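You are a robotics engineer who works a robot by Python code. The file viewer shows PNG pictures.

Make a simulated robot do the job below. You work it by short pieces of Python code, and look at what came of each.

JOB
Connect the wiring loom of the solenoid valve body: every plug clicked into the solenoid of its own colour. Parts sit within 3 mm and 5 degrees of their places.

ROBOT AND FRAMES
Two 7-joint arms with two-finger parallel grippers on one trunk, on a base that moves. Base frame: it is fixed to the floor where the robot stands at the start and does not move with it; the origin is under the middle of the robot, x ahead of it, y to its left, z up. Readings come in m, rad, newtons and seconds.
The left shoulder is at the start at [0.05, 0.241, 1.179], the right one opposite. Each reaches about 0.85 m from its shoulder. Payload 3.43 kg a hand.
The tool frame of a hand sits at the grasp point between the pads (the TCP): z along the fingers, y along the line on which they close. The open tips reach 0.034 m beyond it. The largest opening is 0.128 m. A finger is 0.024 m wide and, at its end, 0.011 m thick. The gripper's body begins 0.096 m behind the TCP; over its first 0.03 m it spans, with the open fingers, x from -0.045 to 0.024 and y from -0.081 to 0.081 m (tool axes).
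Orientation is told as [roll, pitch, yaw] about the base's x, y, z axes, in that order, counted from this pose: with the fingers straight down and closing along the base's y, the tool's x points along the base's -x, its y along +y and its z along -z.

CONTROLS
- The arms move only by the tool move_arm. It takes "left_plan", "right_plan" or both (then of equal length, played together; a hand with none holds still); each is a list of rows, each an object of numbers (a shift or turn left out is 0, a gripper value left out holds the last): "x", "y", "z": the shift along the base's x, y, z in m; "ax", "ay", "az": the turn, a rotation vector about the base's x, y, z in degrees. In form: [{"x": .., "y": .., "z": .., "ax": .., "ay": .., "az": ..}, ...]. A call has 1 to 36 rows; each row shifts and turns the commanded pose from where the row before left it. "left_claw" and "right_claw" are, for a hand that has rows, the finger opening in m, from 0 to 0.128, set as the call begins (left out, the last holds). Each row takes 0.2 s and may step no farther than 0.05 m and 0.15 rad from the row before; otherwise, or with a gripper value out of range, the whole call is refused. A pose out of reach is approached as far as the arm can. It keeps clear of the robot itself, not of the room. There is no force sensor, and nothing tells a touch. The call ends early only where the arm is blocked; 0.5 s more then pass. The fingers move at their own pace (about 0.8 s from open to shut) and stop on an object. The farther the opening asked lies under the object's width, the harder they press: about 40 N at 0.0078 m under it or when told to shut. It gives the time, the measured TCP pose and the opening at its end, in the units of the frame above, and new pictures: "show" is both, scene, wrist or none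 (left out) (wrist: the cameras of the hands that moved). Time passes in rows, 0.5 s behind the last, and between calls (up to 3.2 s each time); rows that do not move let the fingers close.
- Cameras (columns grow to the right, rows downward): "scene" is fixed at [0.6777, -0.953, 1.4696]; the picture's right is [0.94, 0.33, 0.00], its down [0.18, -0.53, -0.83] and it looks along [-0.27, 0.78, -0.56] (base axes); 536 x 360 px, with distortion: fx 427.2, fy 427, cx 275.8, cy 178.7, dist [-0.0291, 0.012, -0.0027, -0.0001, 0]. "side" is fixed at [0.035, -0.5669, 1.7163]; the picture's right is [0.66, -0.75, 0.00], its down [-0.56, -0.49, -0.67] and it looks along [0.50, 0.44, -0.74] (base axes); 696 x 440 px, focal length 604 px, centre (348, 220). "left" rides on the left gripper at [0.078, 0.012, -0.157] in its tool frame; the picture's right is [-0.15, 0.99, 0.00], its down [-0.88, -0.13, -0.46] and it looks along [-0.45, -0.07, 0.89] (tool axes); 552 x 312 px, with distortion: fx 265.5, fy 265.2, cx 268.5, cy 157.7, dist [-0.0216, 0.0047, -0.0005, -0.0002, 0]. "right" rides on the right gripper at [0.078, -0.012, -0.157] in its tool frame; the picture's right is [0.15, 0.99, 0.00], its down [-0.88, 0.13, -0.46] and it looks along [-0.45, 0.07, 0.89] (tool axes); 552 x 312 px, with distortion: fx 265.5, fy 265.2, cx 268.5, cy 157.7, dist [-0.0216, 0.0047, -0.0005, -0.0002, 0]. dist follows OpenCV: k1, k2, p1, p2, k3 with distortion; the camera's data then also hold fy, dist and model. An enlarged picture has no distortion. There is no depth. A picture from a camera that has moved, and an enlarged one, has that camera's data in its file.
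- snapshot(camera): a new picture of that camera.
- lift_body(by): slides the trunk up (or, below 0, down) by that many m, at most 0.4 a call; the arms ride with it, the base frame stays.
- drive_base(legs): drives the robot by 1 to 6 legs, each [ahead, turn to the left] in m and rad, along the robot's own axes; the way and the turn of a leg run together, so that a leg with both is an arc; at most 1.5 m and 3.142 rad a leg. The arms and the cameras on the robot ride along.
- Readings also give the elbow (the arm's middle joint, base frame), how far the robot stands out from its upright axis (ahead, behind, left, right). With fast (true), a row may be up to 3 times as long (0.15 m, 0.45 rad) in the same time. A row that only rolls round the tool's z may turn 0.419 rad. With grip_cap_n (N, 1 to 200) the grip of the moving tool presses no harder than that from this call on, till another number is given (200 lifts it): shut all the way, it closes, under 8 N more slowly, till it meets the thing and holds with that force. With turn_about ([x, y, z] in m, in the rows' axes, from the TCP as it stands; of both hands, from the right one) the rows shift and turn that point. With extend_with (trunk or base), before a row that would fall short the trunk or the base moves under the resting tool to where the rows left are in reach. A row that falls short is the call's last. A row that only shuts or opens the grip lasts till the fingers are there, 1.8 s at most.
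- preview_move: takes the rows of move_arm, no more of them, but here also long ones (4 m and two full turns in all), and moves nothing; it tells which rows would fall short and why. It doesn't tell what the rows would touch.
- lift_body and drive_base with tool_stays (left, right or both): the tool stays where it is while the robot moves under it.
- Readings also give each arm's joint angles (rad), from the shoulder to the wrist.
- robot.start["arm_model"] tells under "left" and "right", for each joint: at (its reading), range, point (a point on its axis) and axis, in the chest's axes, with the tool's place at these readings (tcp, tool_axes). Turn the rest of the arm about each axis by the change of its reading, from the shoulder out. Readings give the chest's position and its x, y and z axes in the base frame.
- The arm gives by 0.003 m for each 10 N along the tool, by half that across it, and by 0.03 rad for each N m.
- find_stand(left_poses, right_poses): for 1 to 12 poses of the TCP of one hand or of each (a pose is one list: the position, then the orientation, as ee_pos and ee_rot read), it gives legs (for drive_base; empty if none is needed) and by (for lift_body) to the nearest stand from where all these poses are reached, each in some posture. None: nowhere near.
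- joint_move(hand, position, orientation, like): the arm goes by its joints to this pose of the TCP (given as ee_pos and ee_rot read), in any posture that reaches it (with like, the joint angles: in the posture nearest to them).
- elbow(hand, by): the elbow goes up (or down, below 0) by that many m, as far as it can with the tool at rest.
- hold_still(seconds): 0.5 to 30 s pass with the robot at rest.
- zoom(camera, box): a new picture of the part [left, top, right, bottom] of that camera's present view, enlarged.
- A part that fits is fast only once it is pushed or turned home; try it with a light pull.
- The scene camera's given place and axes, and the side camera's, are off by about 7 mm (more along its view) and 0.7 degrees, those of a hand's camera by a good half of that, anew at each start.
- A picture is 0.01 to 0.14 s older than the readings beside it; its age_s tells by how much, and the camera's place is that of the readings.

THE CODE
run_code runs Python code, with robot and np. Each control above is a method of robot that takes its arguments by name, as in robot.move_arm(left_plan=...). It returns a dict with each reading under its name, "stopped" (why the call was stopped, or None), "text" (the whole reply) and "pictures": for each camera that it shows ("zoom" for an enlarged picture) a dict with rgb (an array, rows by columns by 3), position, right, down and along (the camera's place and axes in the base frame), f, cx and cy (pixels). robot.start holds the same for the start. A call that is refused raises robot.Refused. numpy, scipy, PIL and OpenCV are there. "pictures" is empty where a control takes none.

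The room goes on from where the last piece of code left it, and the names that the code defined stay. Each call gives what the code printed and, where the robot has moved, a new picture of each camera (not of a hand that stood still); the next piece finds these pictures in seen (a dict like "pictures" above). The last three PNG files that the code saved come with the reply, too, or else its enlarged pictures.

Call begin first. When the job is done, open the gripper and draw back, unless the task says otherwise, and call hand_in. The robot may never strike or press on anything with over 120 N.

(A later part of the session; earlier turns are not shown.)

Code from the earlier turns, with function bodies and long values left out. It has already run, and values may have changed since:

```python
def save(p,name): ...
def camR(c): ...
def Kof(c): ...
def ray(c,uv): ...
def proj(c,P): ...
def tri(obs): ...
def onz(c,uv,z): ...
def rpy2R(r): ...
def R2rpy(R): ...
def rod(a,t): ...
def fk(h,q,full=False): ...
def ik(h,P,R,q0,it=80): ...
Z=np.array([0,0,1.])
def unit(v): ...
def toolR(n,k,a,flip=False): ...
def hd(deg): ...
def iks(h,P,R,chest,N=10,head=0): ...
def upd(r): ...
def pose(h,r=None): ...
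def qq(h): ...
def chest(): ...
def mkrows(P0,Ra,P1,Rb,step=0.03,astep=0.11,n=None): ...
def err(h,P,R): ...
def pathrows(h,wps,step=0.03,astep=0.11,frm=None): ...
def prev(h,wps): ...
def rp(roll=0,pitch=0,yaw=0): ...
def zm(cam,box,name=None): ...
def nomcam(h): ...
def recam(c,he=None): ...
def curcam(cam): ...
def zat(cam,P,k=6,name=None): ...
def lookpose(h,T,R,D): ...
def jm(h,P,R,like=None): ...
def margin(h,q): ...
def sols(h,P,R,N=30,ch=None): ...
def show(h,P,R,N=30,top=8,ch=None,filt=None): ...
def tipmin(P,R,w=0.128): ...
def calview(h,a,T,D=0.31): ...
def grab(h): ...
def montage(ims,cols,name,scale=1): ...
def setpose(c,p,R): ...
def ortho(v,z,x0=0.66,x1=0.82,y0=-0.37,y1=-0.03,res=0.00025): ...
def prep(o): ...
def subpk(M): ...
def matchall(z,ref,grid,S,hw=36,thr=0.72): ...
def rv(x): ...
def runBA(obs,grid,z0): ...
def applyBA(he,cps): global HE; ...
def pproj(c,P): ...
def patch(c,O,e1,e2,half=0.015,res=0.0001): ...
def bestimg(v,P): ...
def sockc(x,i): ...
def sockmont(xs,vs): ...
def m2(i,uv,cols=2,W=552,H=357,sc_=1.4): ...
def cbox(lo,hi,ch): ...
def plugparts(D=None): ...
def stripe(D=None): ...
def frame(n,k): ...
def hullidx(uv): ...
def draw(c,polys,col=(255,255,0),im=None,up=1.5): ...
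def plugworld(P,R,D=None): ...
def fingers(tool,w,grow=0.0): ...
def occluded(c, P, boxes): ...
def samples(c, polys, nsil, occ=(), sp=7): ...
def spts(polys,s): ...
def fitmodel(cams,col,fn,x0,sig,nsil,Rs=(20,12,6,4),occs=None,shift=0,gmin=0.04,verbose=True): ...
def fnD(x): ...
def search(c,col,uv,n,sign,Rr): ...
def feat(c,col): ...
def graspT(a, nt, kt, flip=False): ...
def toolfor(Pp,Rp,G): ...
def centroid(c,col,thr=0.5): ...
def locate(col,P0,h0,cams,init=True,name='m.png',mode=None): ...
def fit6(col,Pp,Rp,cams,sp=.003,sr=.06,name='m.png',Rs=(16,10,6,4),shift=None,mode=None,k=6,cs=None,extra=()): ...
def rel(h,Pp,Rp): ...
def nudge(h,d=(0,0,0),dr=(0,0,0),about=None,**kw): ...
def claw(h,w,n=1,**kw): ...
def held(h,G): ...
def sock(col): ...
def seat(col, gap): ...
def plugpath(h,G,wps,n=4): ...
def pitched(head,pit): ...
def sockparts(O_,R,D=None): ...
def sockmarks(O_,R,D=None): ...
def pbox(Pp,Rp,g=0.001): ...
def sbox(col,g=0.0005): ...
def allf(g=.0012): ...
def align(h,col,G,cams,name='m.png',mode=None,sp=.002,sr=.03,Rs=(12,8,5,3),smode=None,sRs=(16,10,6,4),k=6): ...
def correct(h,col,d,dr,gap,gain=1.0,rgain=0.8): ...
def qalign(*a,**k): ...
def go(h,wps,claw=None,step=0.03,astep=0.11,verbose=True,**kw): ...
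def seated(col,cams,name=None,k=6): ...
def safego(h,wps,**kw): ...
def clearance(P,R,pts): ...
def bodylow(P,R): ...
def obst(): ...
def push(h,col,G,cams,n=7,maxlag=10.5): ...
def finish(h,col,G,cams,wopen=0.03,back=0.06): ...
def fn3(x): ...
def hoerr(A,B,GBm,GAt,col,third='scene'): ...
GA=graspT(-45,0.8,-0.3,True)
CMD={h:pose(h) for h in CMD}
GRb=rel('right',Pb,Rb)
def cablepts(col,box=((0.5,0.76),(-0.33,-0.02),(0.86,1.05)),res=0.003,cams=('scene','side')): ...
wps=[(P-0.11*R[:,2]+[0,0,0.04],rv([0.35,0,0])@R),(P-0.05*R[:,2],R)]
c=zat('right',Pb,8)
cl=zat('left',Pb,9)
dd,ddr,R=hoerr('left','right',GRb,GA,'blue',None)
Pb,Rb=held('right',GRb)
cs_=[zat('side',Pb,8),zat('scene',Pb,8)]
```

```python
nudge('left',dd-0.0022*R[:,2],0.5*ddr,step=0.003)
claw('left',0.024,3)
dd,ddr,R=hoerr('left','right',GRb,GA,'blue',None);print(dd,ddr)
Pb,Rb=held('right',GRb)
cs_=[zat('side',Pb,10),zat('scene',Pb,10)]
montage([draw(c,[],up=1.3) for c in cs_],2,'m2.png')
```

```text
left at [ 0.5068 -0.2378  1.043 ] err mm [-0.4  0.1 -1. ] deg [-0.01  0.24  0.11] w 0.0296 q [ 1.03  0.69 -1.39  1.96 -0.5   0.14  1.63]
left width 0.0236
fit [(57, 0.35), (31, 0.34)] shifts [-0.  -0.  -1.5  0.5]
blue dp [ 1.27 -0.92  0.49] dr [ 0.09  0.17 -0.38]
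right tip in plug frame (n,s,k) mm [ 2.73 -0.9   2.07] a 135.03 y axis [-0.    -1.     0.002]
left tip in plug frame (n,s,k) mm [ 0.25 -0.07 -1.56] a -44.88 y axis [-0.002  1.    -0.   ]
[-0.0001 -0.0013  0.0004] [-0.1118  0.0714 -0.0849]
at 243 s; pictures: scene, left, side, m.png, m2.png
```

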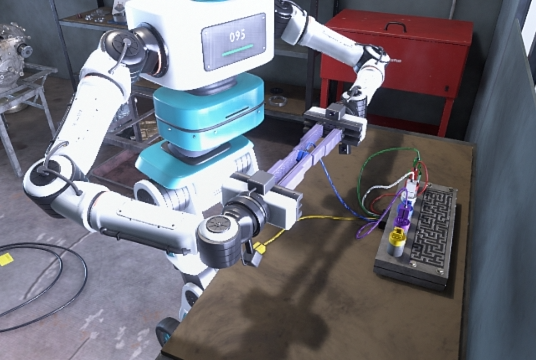

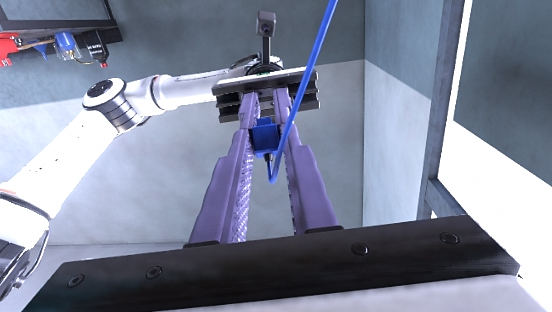

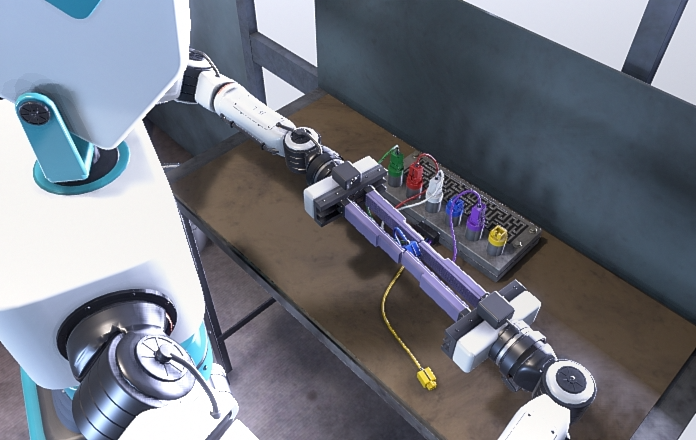

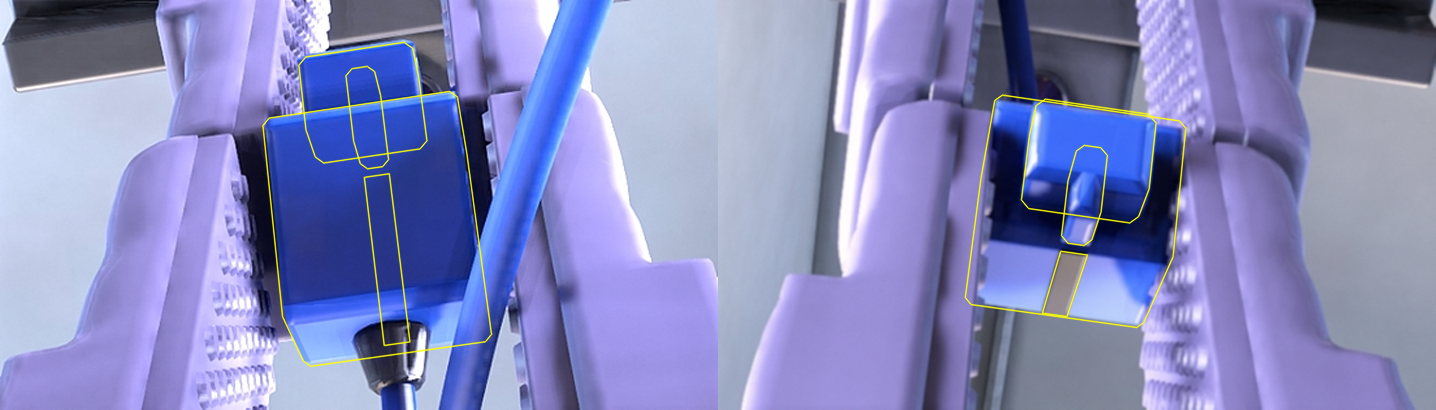

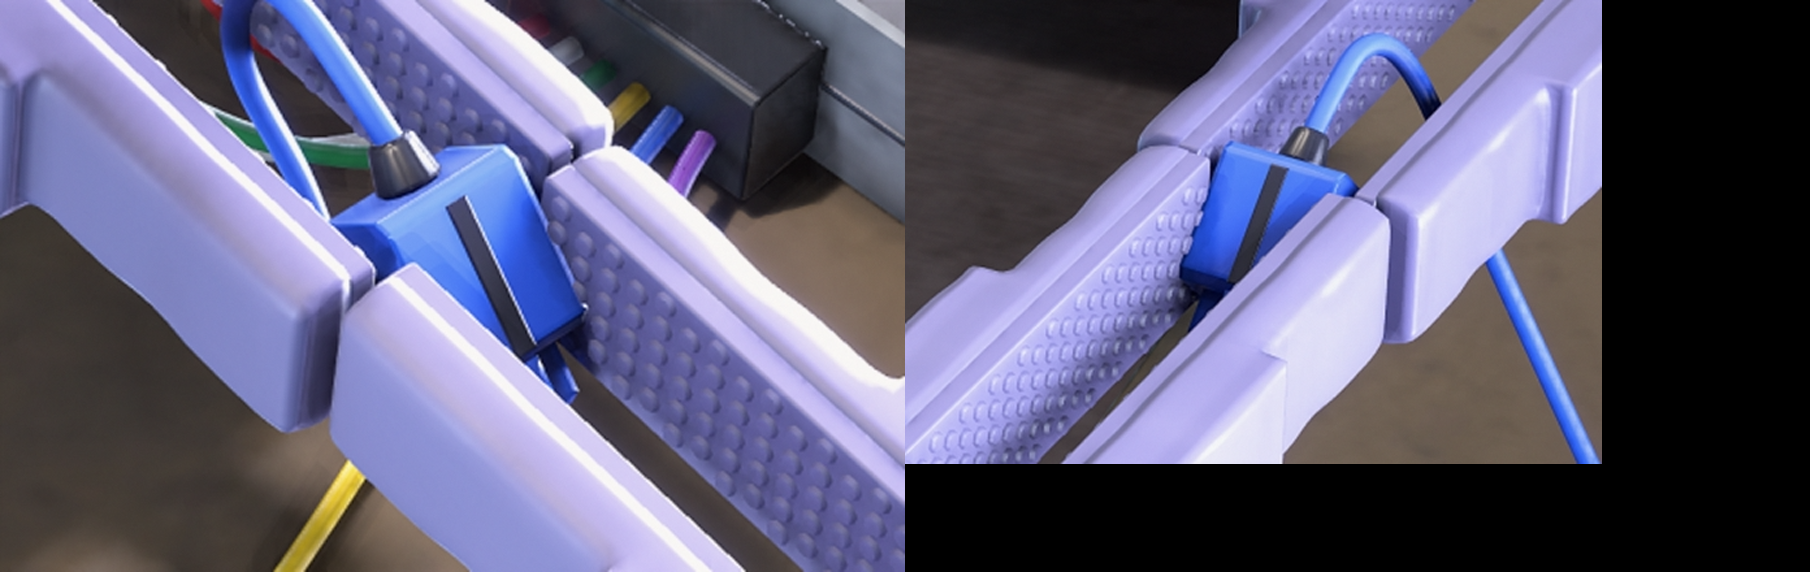

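```python
r=claw('left',0.0,4)
if 0.016<r['left_width']<0.021:
    Pb,Rb=fit6('blue',*held('right',GRb),['left','right'],sp=.002,sr=.008,shift=[0,.0012]);GLb=rel('left',Pb,Rb)
    claw('right',0.04,4)
    p,R=CMD['right'];go('right',(p-0.04*R[:,2],R),step=0.012)
    Pb,Rb=fit6('blue',*held('left',GLb),['left','right'],sp=.002,sr=.01,shift=[0,.0012],name='m2.png');GLb=rel('left',Pb,Rb)
```

```text
left width 0.0181
fit [(27, 0.82), (32, 0.42)] shifts [-0.  -0.  -1.2  0.4]
blue dp [ 0.92 -0.8   0.36] dr [ 0.04 -0.05 -0.05]
left tip in plug frame (n,s,k) mm [ 0.26  0.21 -1.6 ] a -44.68 y axis [ 0.005  1.    -0.003]
right width 0.0397
right at [ 0.4859 -0.347   1.0421] err mm [-0.6 -0.1 -2.8] deg [ 0.24 -0.01 -0.03] w 0.0397 q [ 0.78  0.93 -0.78  1.35  2.7  -1.52 -1.56]
fit [(29, 0.64), (59, 0.79)] shifts [-0.  -0.  -0.6  0.9]
blue dp [ 0.23  0.56 -0.16] dr [ 0.07 -0.13 -0.13]
left tip in plug frame (n,s,k) mm [ 0.57  0.08 -1.06] a -44.77 y axis [ 0.004  1.    -0.006]
at 247 s; pictures: scene, right, left, side, m.png, m2.png
```

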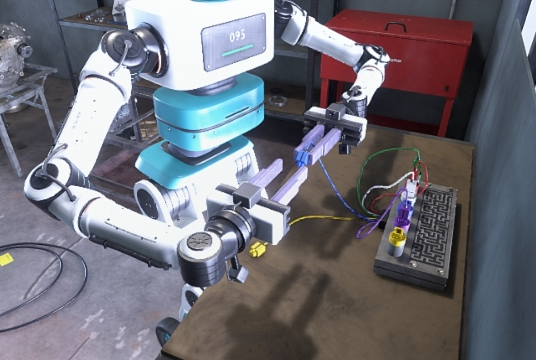

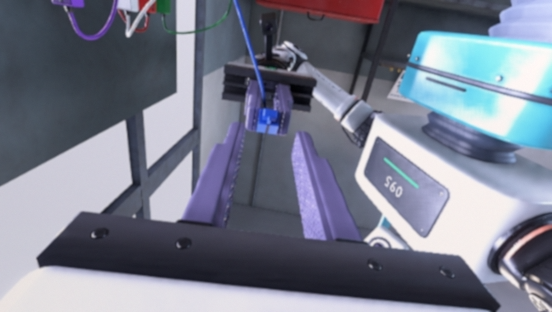

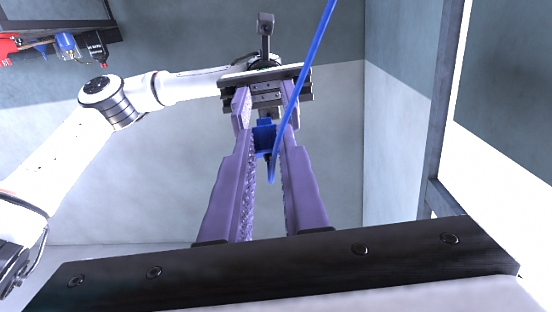

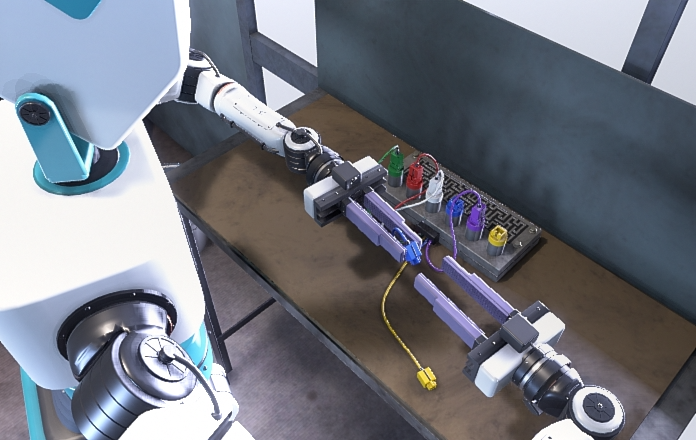

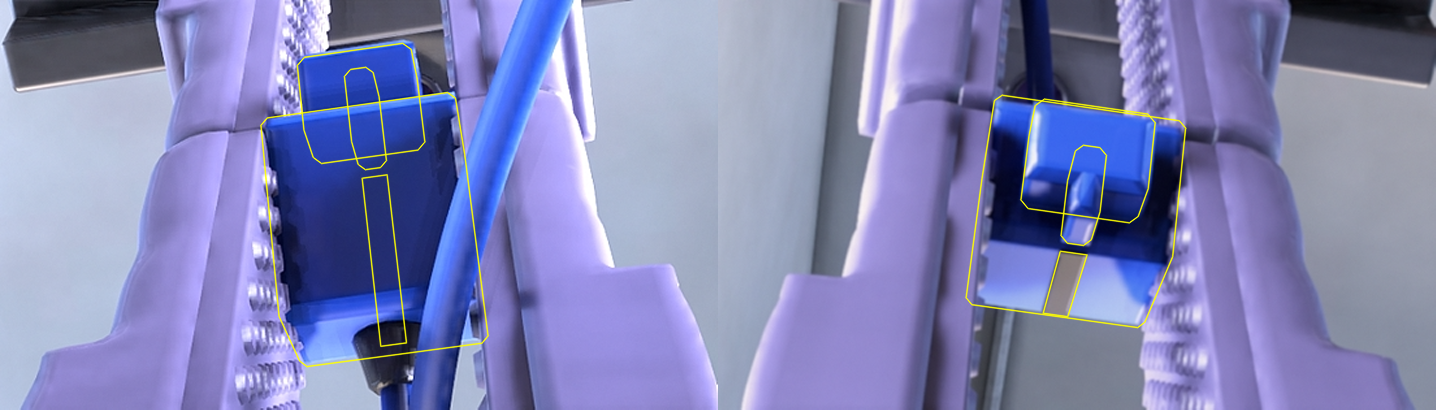

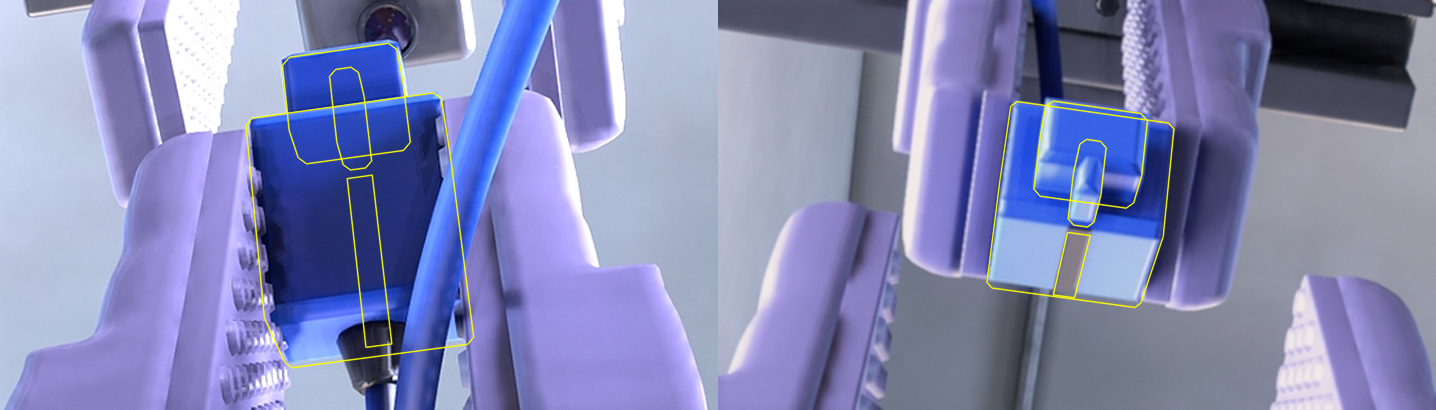

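```python
G=graspT(-44.8,0.6,-1.0,True)
w=lookpose('right',sock('blue')[0]+Z*0.005,rp(0,-42,62),0.35);print(w[0],tipmin(*w))
safego('right',[([0.52,-0.40,1.07],rp(0,-65,72)),w],claw=0.075)
O_=sock('blue')[0]
for col in['purple']:
    Q=cablepts(col,((0.6,0.73),(-0.3,-0.2),(0.88,1.04)),0.002)
    for x in np.arange(0.62,0.72,0.01):
        s=Q[(np.abs(Q[:,0]-x)<0.002)&(Q[:,2]>0.94)]
        if len(s): print(col,round(x,3),s.min(0)[1:],s.max(0)[1:])
wps=plugpath('left',G,[([0.56,-0.26,1.06],pitched(-70,70)),([0.65,-0.225,1.05],pitched(-20,88)),seat('blue',0.06)])
t=prev('left',wps+[toolfor(*seat('blue',-0.008),G)])
```

```text
[ 0.643  -0.3639  1.0138] 0.9805139070672906
every row is in reach
right at [ 0.6433 -0.3655  1.013 ] err mm [ 0.3 -1.6 -0.8] deg [-0.01  0.1  -0.1 ] w 0.0747 q [ 1.32  0.61 -1.03  1.11  1.83 -1.44 -1.02]
purple 0.66 [-0.3   0.94] [-0.296  0.946]
purple 0.67 [-0.238  0.94 ] [-0.236  0.942]
purple 0.68 [-0.29  0.94] [-0.224  1.006]
purple 0.69 [-0.288  0.94 ] [-0.22   1.012]
purple 0.7 [-0.284  0.94 ] [-0.214  1.002]
purple 0.71 [-0.278  0.94 ] [-0.21   0.978]
every row is in reach
at 250 s; pictures: scene, right, side, 573_zoom.png, 574_zoom.png
```

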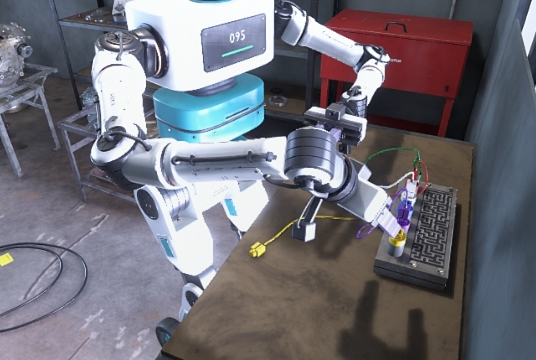

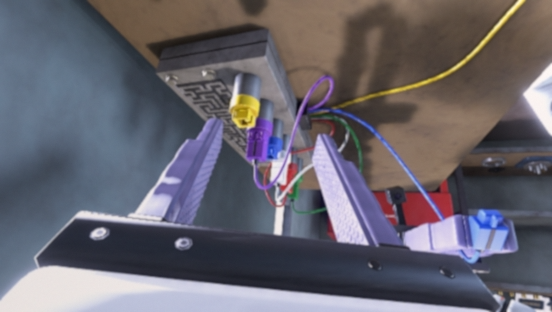

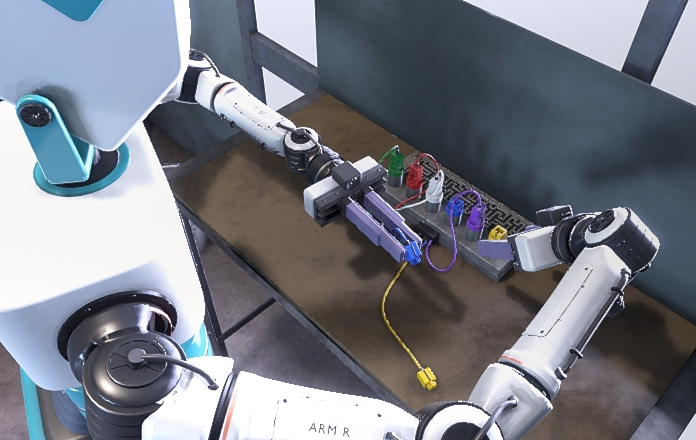

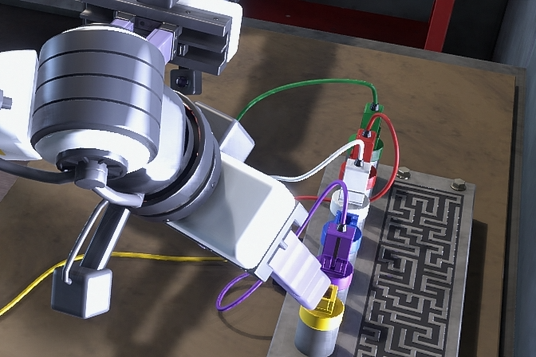

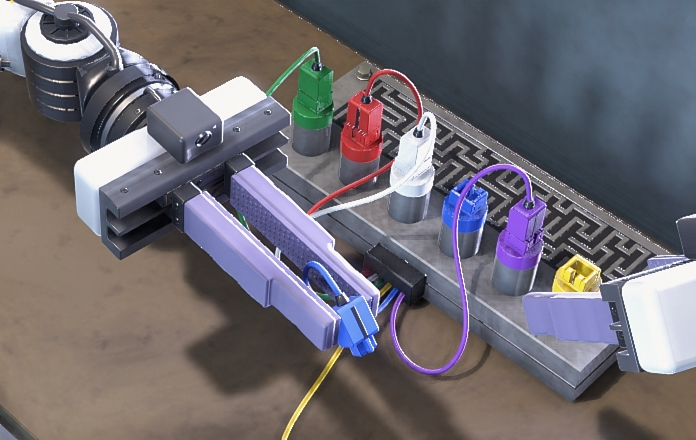

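```python
go('left',wps,step=0.012,astep=0.06)
go('left',plugpath('left',G,[seat('blue',0.025)]),step=0.006)
montage([zat('left',O_+Z*0.02,2.8),zat('right',O_+Z*0.015,4.5)],2,'m.png',1.6)
```

```text
left at [ 0.6809 -0.2173  1.0526] err mm [-0.6  0.6  0.8] deg [-0.04 -0.   -0.1 ] w 0.0181 q [ 2.09 -0.04 -2.06  1.48  1.36 -1.3   1.86]
left at [ 0.6808 -0.2181  1.0167] err mm [-0.7 -0.2 -0.1] deg [ 0.    0.05 -0.18] w 0.0181 q [ 2.02 -0.06 -2.1   1.48  1.3  -1.28  1.92]
at 259 s; pictures: scene, left, side, m.png
```

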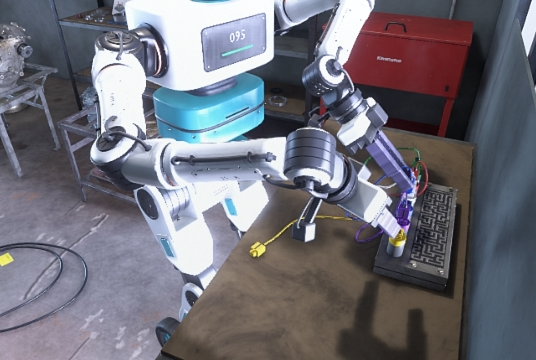

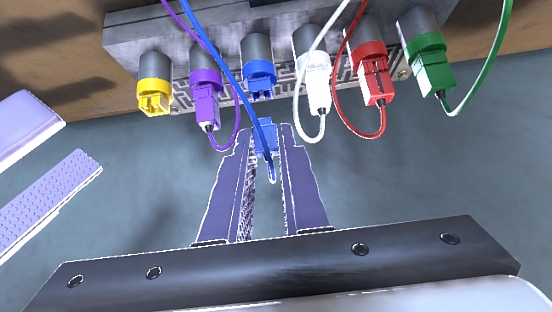

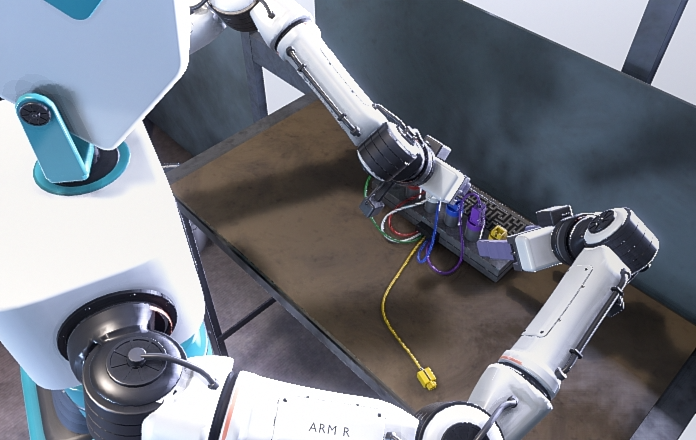

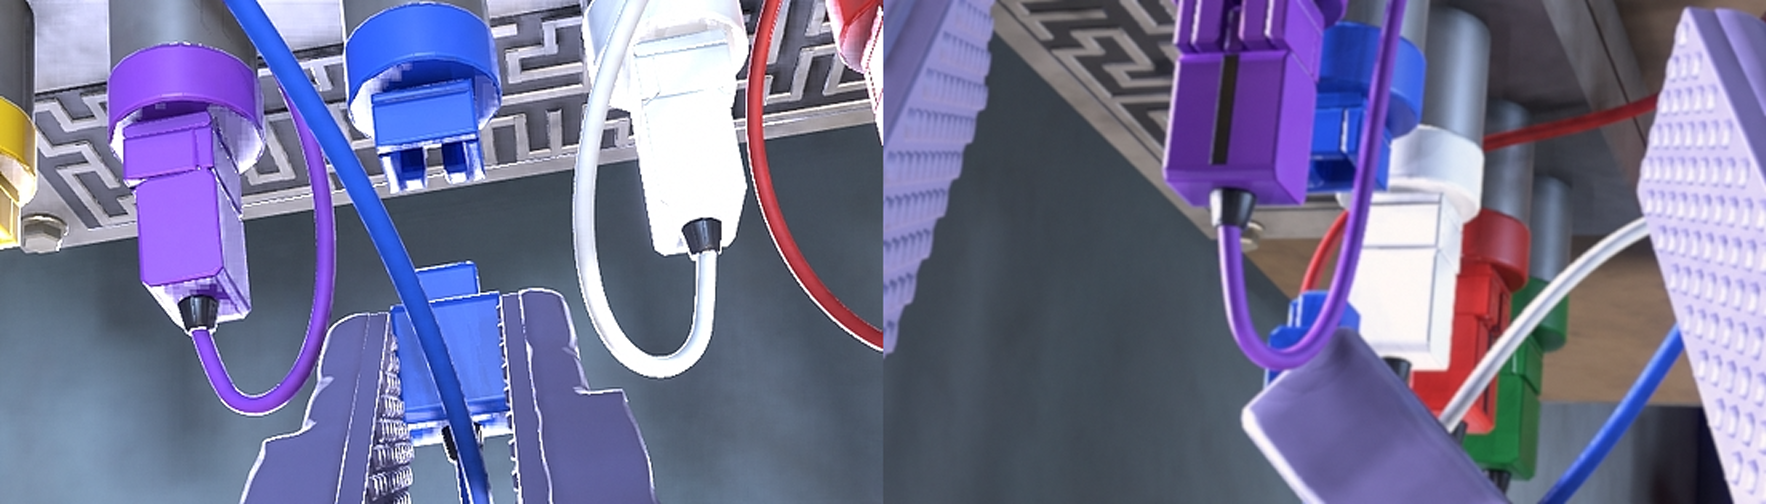

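```python
w=lookpose('right',O_+Z*0.005,rp(0,-46,46),0.375);print(w[0],tipmin(*w))
safego('right',w,step=0.015)
go('left',plugpath('left',G,[seat('blue',0.006)]),step=0.005)
d,dr,PR=align('left','blue',G,['left','right'],sr=.01,Rs=(16,10,6,3))
montage([zat('left',O_+Z*0.003,9),zat('right',O_+Z*0.003,12)],2,'m2.png',1.5)
```

```text
[ 0.5877 -0.3619  1.0099] 0.9776039235661482
every row is in reach
right at [ 0.5879 -0.3628  1.0087] err mm [ 0.2 -0.9 -1.2] deg [-0.02 -0.03 -0.15] w 0.0747 q [ 1.14  0.94 -1.    1.65  1.78 -1.12 -0.62]
left at [ 0.6791 -0.2195  0.9979] err mm [-2.4 -1.6  0.1] deg [-0.   -0.01 -0.06] w 0.0181 q [ 2.   -0.08 -2.13  1.48  1.28 -1.25  1.95]
fit [(42, 1.35)] shifts [1.4 0.6]
fit [(37, 0.36)] shifts [0.9 0.8]
fit [(24, 0.4), (10, 2.61)] shifts [-0. -0. -0.  0.]
fit dp [-1.27  0.19  0.67] dr [-0.13  0.13  0.05]
>> tip - socket (xyz mm) [-3.26 -0.15  7.48] rot err deg [-0.13  0.12 -0.02]
at 261 s; pictures: scene, right, left, side, m.png, m2.png
```

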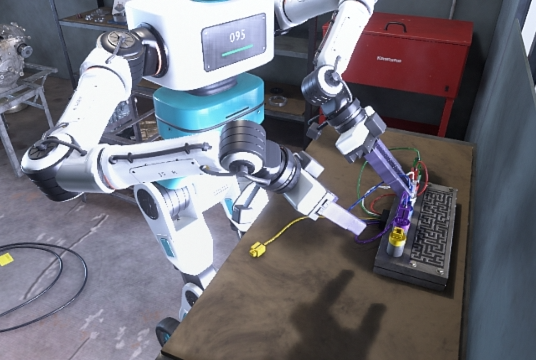

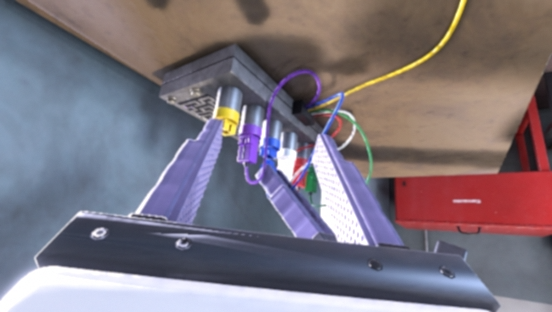

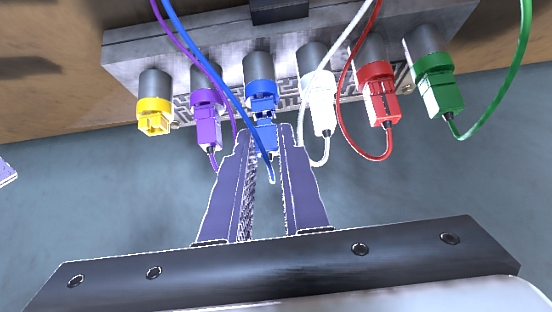

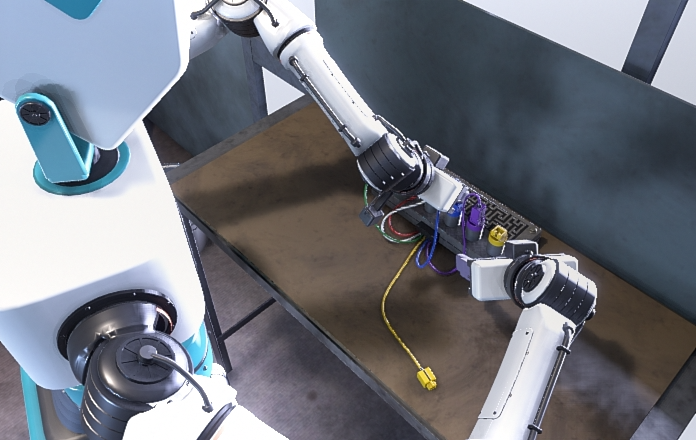

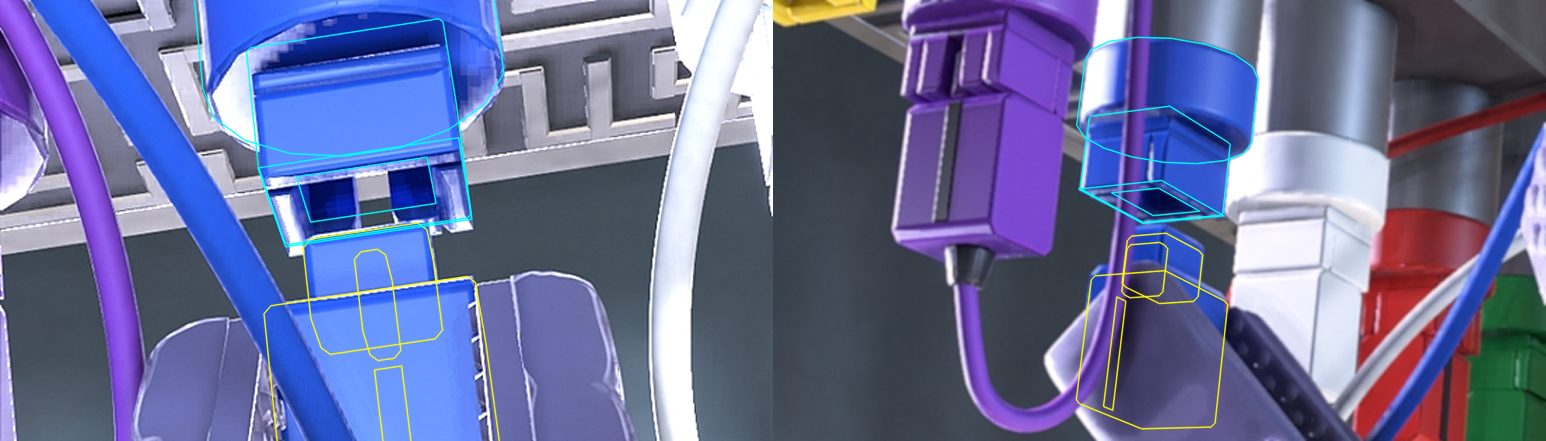

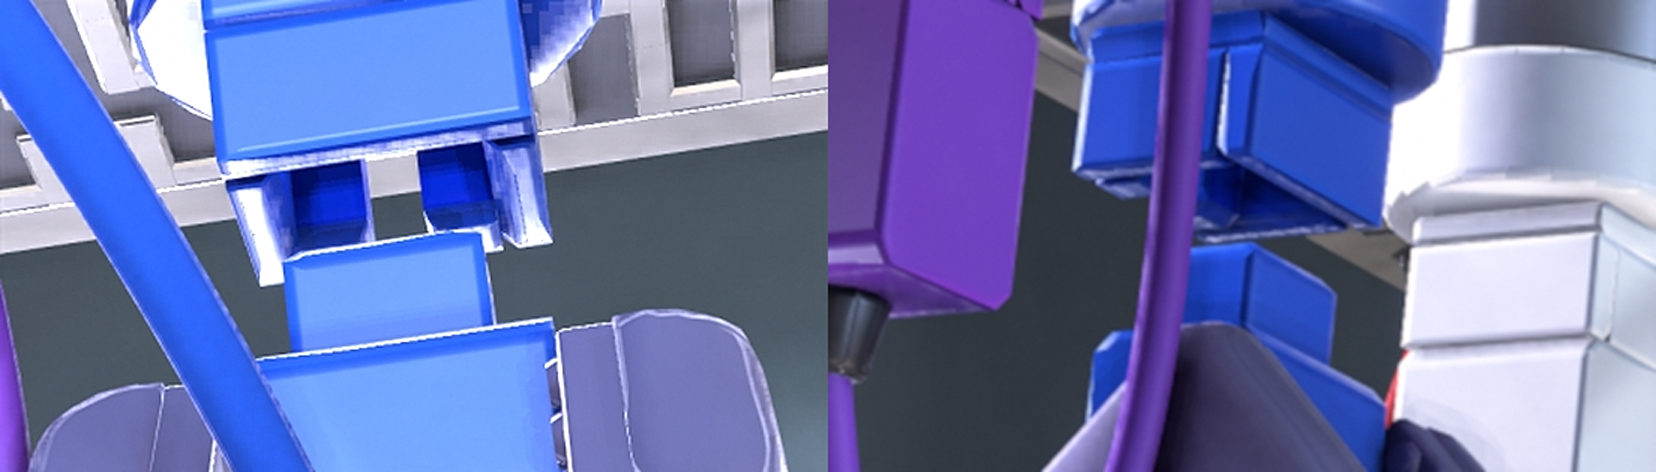

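```python
nudge('left',[0.003,0.0001,-0.0035],step=0.002)
d,dr,PR=align('left','blue',G,['left','right'],sr=.008,Rs=(10,6,4,3),smode='rgb',sRs=(14,10,6,4))
montage([zat('left',O_+Z*0.003,9),zat('right',O_+Z*0.003,12)],2,'m2.png',1.5)
```

```text
left at [ 0.6833 -0.2179  0.995 ] err mm [-1.2 -0.1  0.7] deg [-0.04 -0.06 -0.33] w 0.0181 q [ 1.99 -0.08 -2.14  1.48  1.28 -1.24  1.95]
fit [(49, 0.55)] shifts [ 0.3 -1.1]
fit [(38, 0.5)] shifts [0.7 0.8]
fit [(24, 0.48), (11, 0.5)] shifts [ 0. -0. -0. -0.]
fit dp [-1.75  0.24  0.84] dr [ 0.03 -0.   -0.  ]
>> tip - socket (xyz mm) [-0.14  0.61  3.06] rot err deg [-0.02 -0.06 -0.33]
at 262 s; pictures: scene, left, side, m.png, m2.png
```

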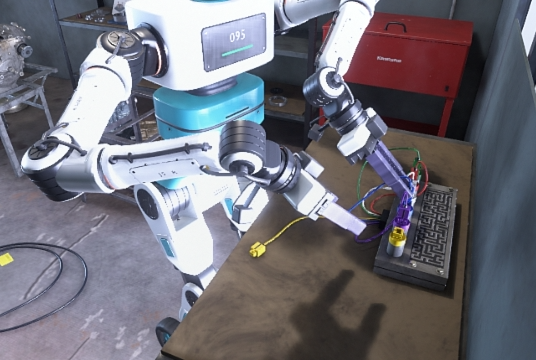

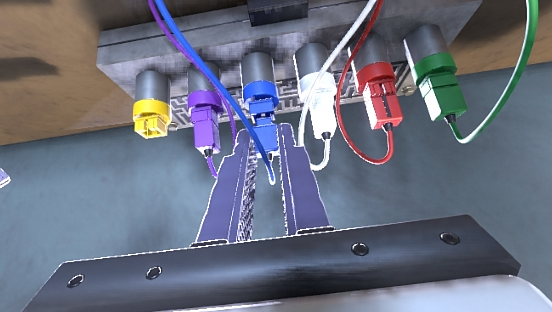

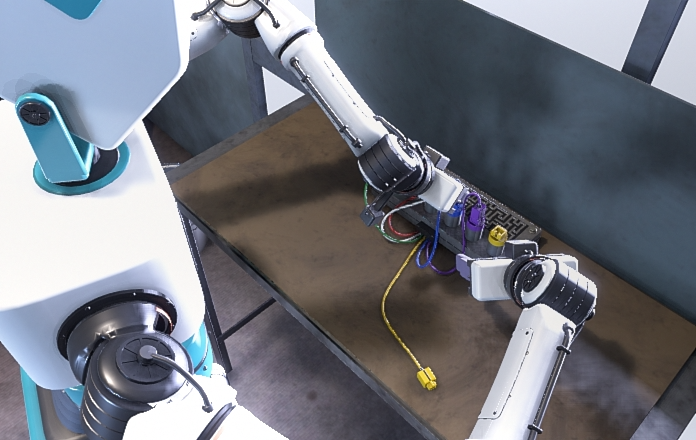

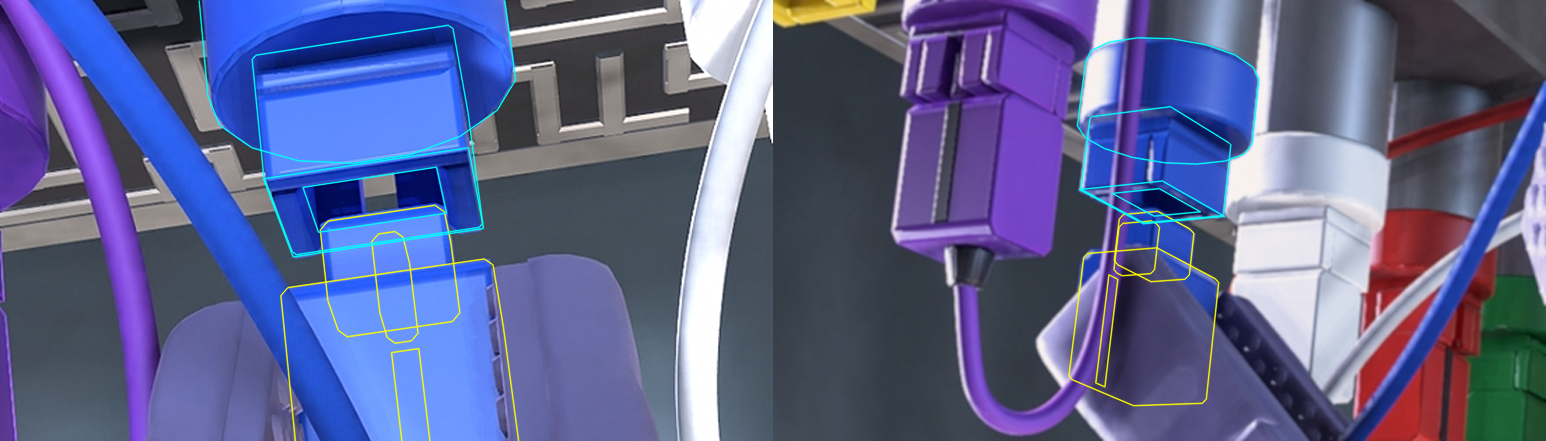

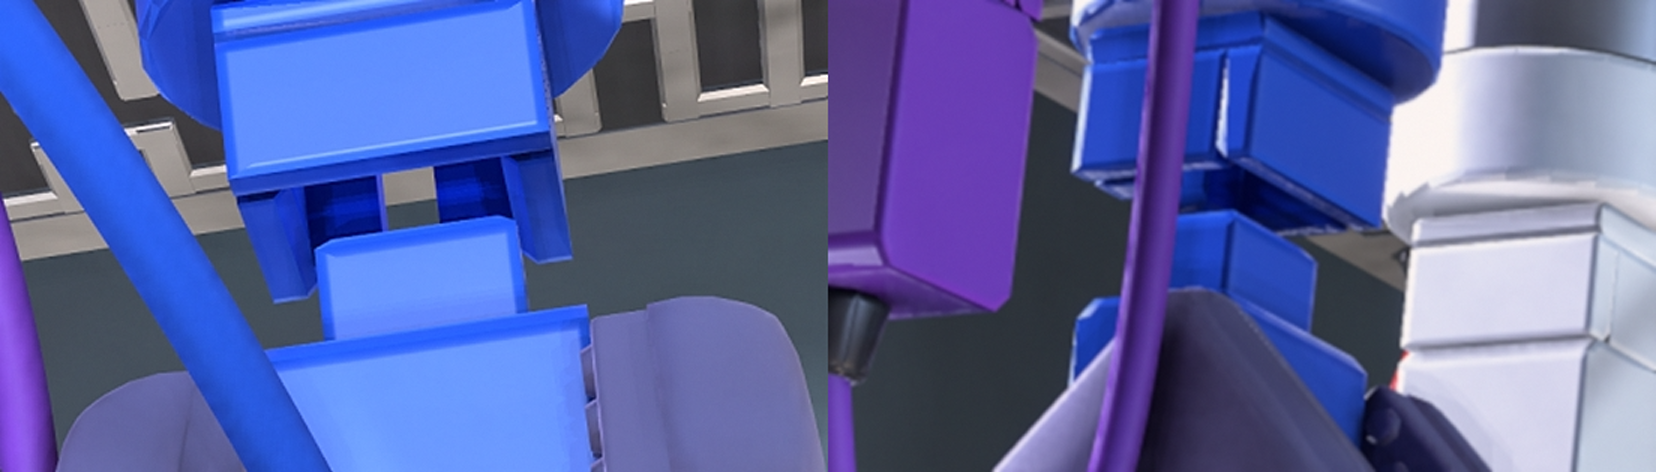

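```python
G=rel('left',*PR)
kw=dict(sr=.008,Rs=(8,6,4,3),smode='rgb',sRs=(14,10,6,4))
nudge('left',[0.0001,-0.0005,-0.0018],step=0.001)
for i in range(3):
    d,dr,PR=qalign('left','blue',G,['left','right'],**kw)
    if np.abs(d[:2]).max()<0.0005: break
    correct('left','blue',d,dr,0.0014,gain=0.65,rgain=0)
if np.abs(d[:2]).max()<0.0005:
    nudge('left',[0,0,-0.0045],step=0.001)
    d,dr,PR=qalign('left','blue',G,['left','right'],**kw)
montage([zat('left',O_+Z*0.003,9),zat('right',O_+Z*0.003,12)],2,'m2.png',1.5)
```

```text
left tip in plug frame (n,s,k) mm [ 0.48 -0.6   1.05] a -44.8 y axis [ 0.  1. -0.]
left at [ 0.6833 -0.2179  0.9924] err mm [-1.3  0.4 -0.1] deg [ 0.04  0.05 -0.25] w 0.0181 q [ 1.99 -0.08 -2.14  1.47  1.28 -1.24  1.95]
>> tip [-0.2  -0.07  0.27] rot [-0.01  0.02 -0.27] chest [0.1392, -0.0009, 1.1789] ee [0.6833, -0.2179, 0.9924]
left at [ 0.6823 -0.2188  0.9904] err mm [-2.3 -0.5  2.4] deg [ 0.11 -0.18  0.06] w 0.0181 q [ 1.98 -0.09 -2.14  1.46  1.27 -1.25  1.96]
>> tip [-0.73 -0.22 -0.14] rot [ 0.2  -0.19  0.05] chest [0.139, 0.0011, 1.1792] ee [0.6823, -0.2188, 0.9904]
at 264 s; pictures: scene, left, side, m.png, m2.png
```

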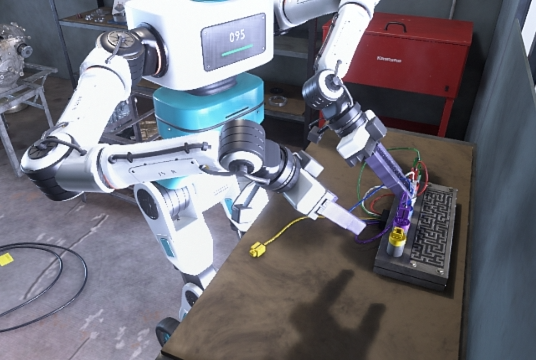

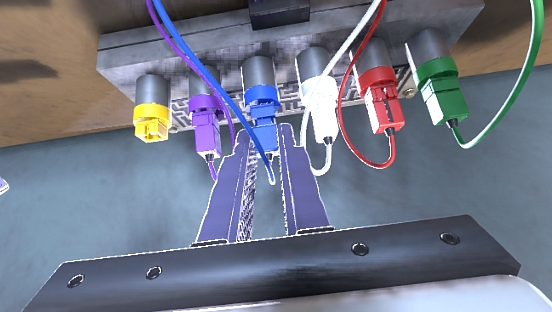

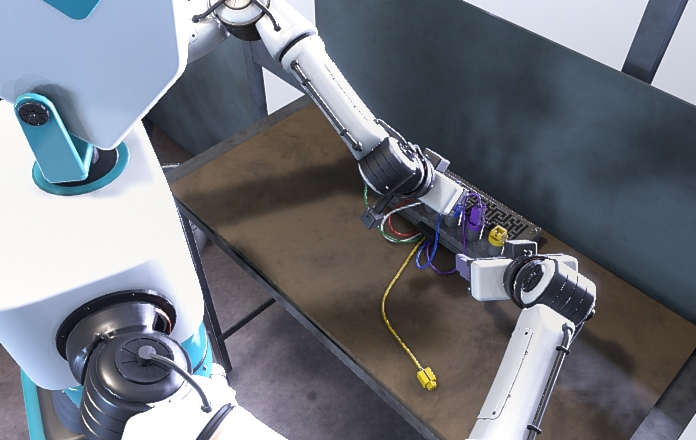

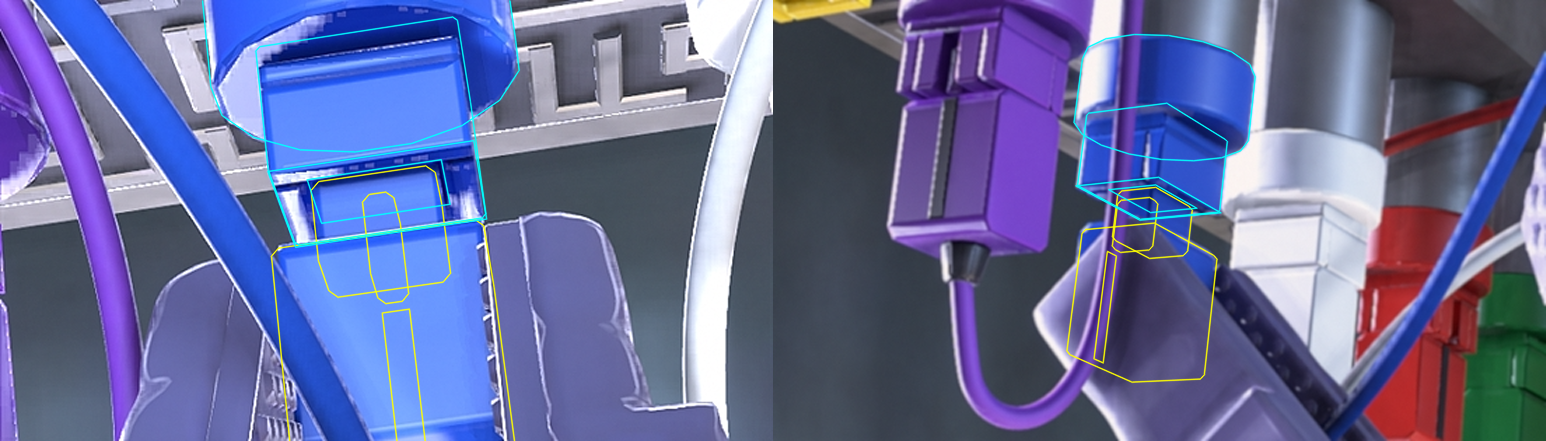

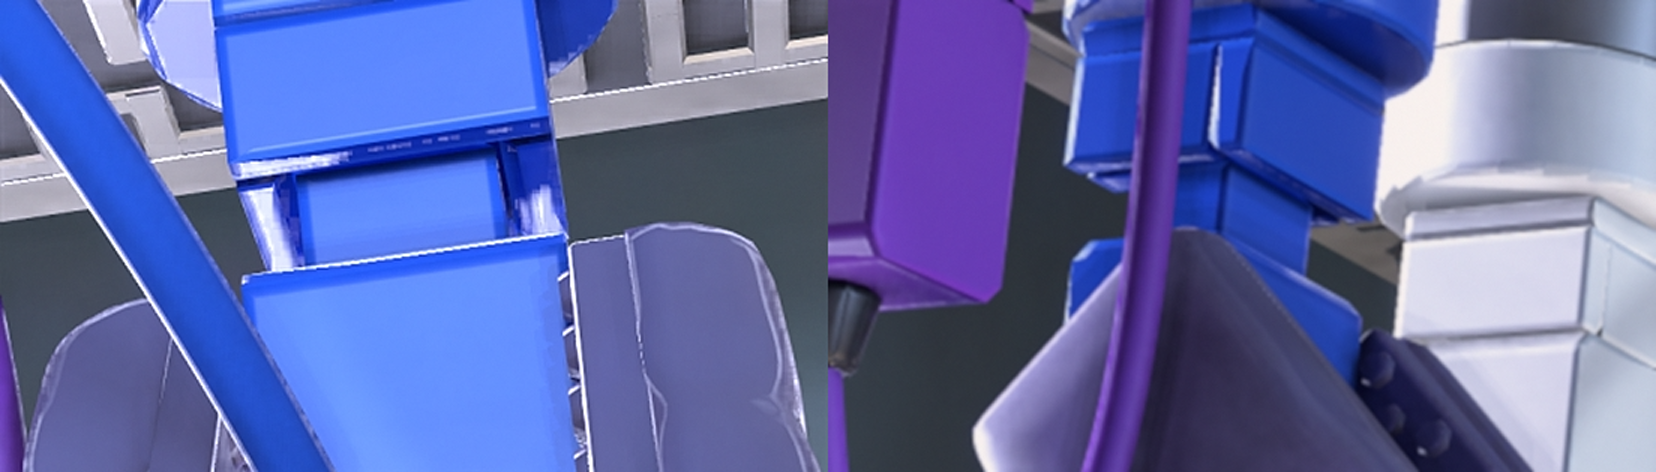

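```python
z0=pose('left')[0][2]
for i in range(7):
    nudge('left',[0,0,-0.0025],step=0.001)
    d,dr,PR=qalign('left','blue',G,['left','right'],name='m3.png',**kw)
    lag=err('left',*CMD['left'])[0][2]
    if lag>9.5 or (pose('left')[0][2]<z0-0.0058 and lag>8): break
montage([zat('left',O_+Z*0.003,9),zat('right',O_+Z*0.003,12)],2,'m2.png',1.5)
```

```text
left at [ 0.6814 -0.2188  0.99  ] err mm [-3.2 -0.5  4.5] deg [ 0.13 -0.47  0.27] w 0.0181 q [ 1.98 -0.09 -2.14  1.46  1.26 -1.25  1.96]
>> tip [-0.82 -0.37 -0.93] rot [ 0.18 -0.48  0.26] chest [0.1387, 0.0012, 1.1792] ee [0.6814, -0.2188, 0.99]
left at [ 0.6821 -0.2193  0.9892] err mm [-2.5 -1.   6.2] deg [ 0.09 -0.53  0.23] w 0.0181 q [ 1.98 -0.09 -2.14  1.47  1.26 -1.25  1.97]
>> tip [-0.91 -0.56 -1.87] rot [ 0.15 -0.52  0.21] chest [0.1386, 0.0012, 1.1792] ee [0.6821, -0.2193, 0.9892]
left at [ 0.6816 -0.2191  0.9882] err mm [-3.  -0.8  7.7] deg [ 0.11 -0.87  0.39] w 0.0181 q [ 1.97 -0.09 -2.15  1.46  1.25 -1.25  1.97]
>> tip [-0.77 -0.33 -2.87] rot [ 0.2  -0.87  0.35] chest [0.1387, 0.0002, 1.1793] ee [0.6816, -0.2191, 0.9882]
left at [ 0.6819 -0.2178  0.9839] err mm [-2.7  0.5  5.9] deg [ 0.11 -0.87  0.39] w 0.0181 q [ 1.96 -0.1  -2.15  1.46  1.25 -1.25  1.98]
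>> tip [-0.09 -0.7  -8.2 ] rot [ 0.09 -0.88  0.4 ] chest [0.1391, 0.0001, 1.1792] ee [0.6819, -0.2178, 0.9839]
left at [ 0.6818 -0.2176  0.9838] err mm [-2.8  0.7  8.3] deg [-0.18 -1.03  0.27] w 0.0181 q [ 1.96 -0.09 -2.15  1.47  1.24 -1.25  1.99]
>> tip [-0.39  0.11 -7.64] rot [-0.18 -1.04  0.28] chest [0.1388, 0.0001, 1.1793] ee [0.6818, -0.2176, 0.9838]
at 268 s; pictures: scene, left, side, m3.png, m2.png
```

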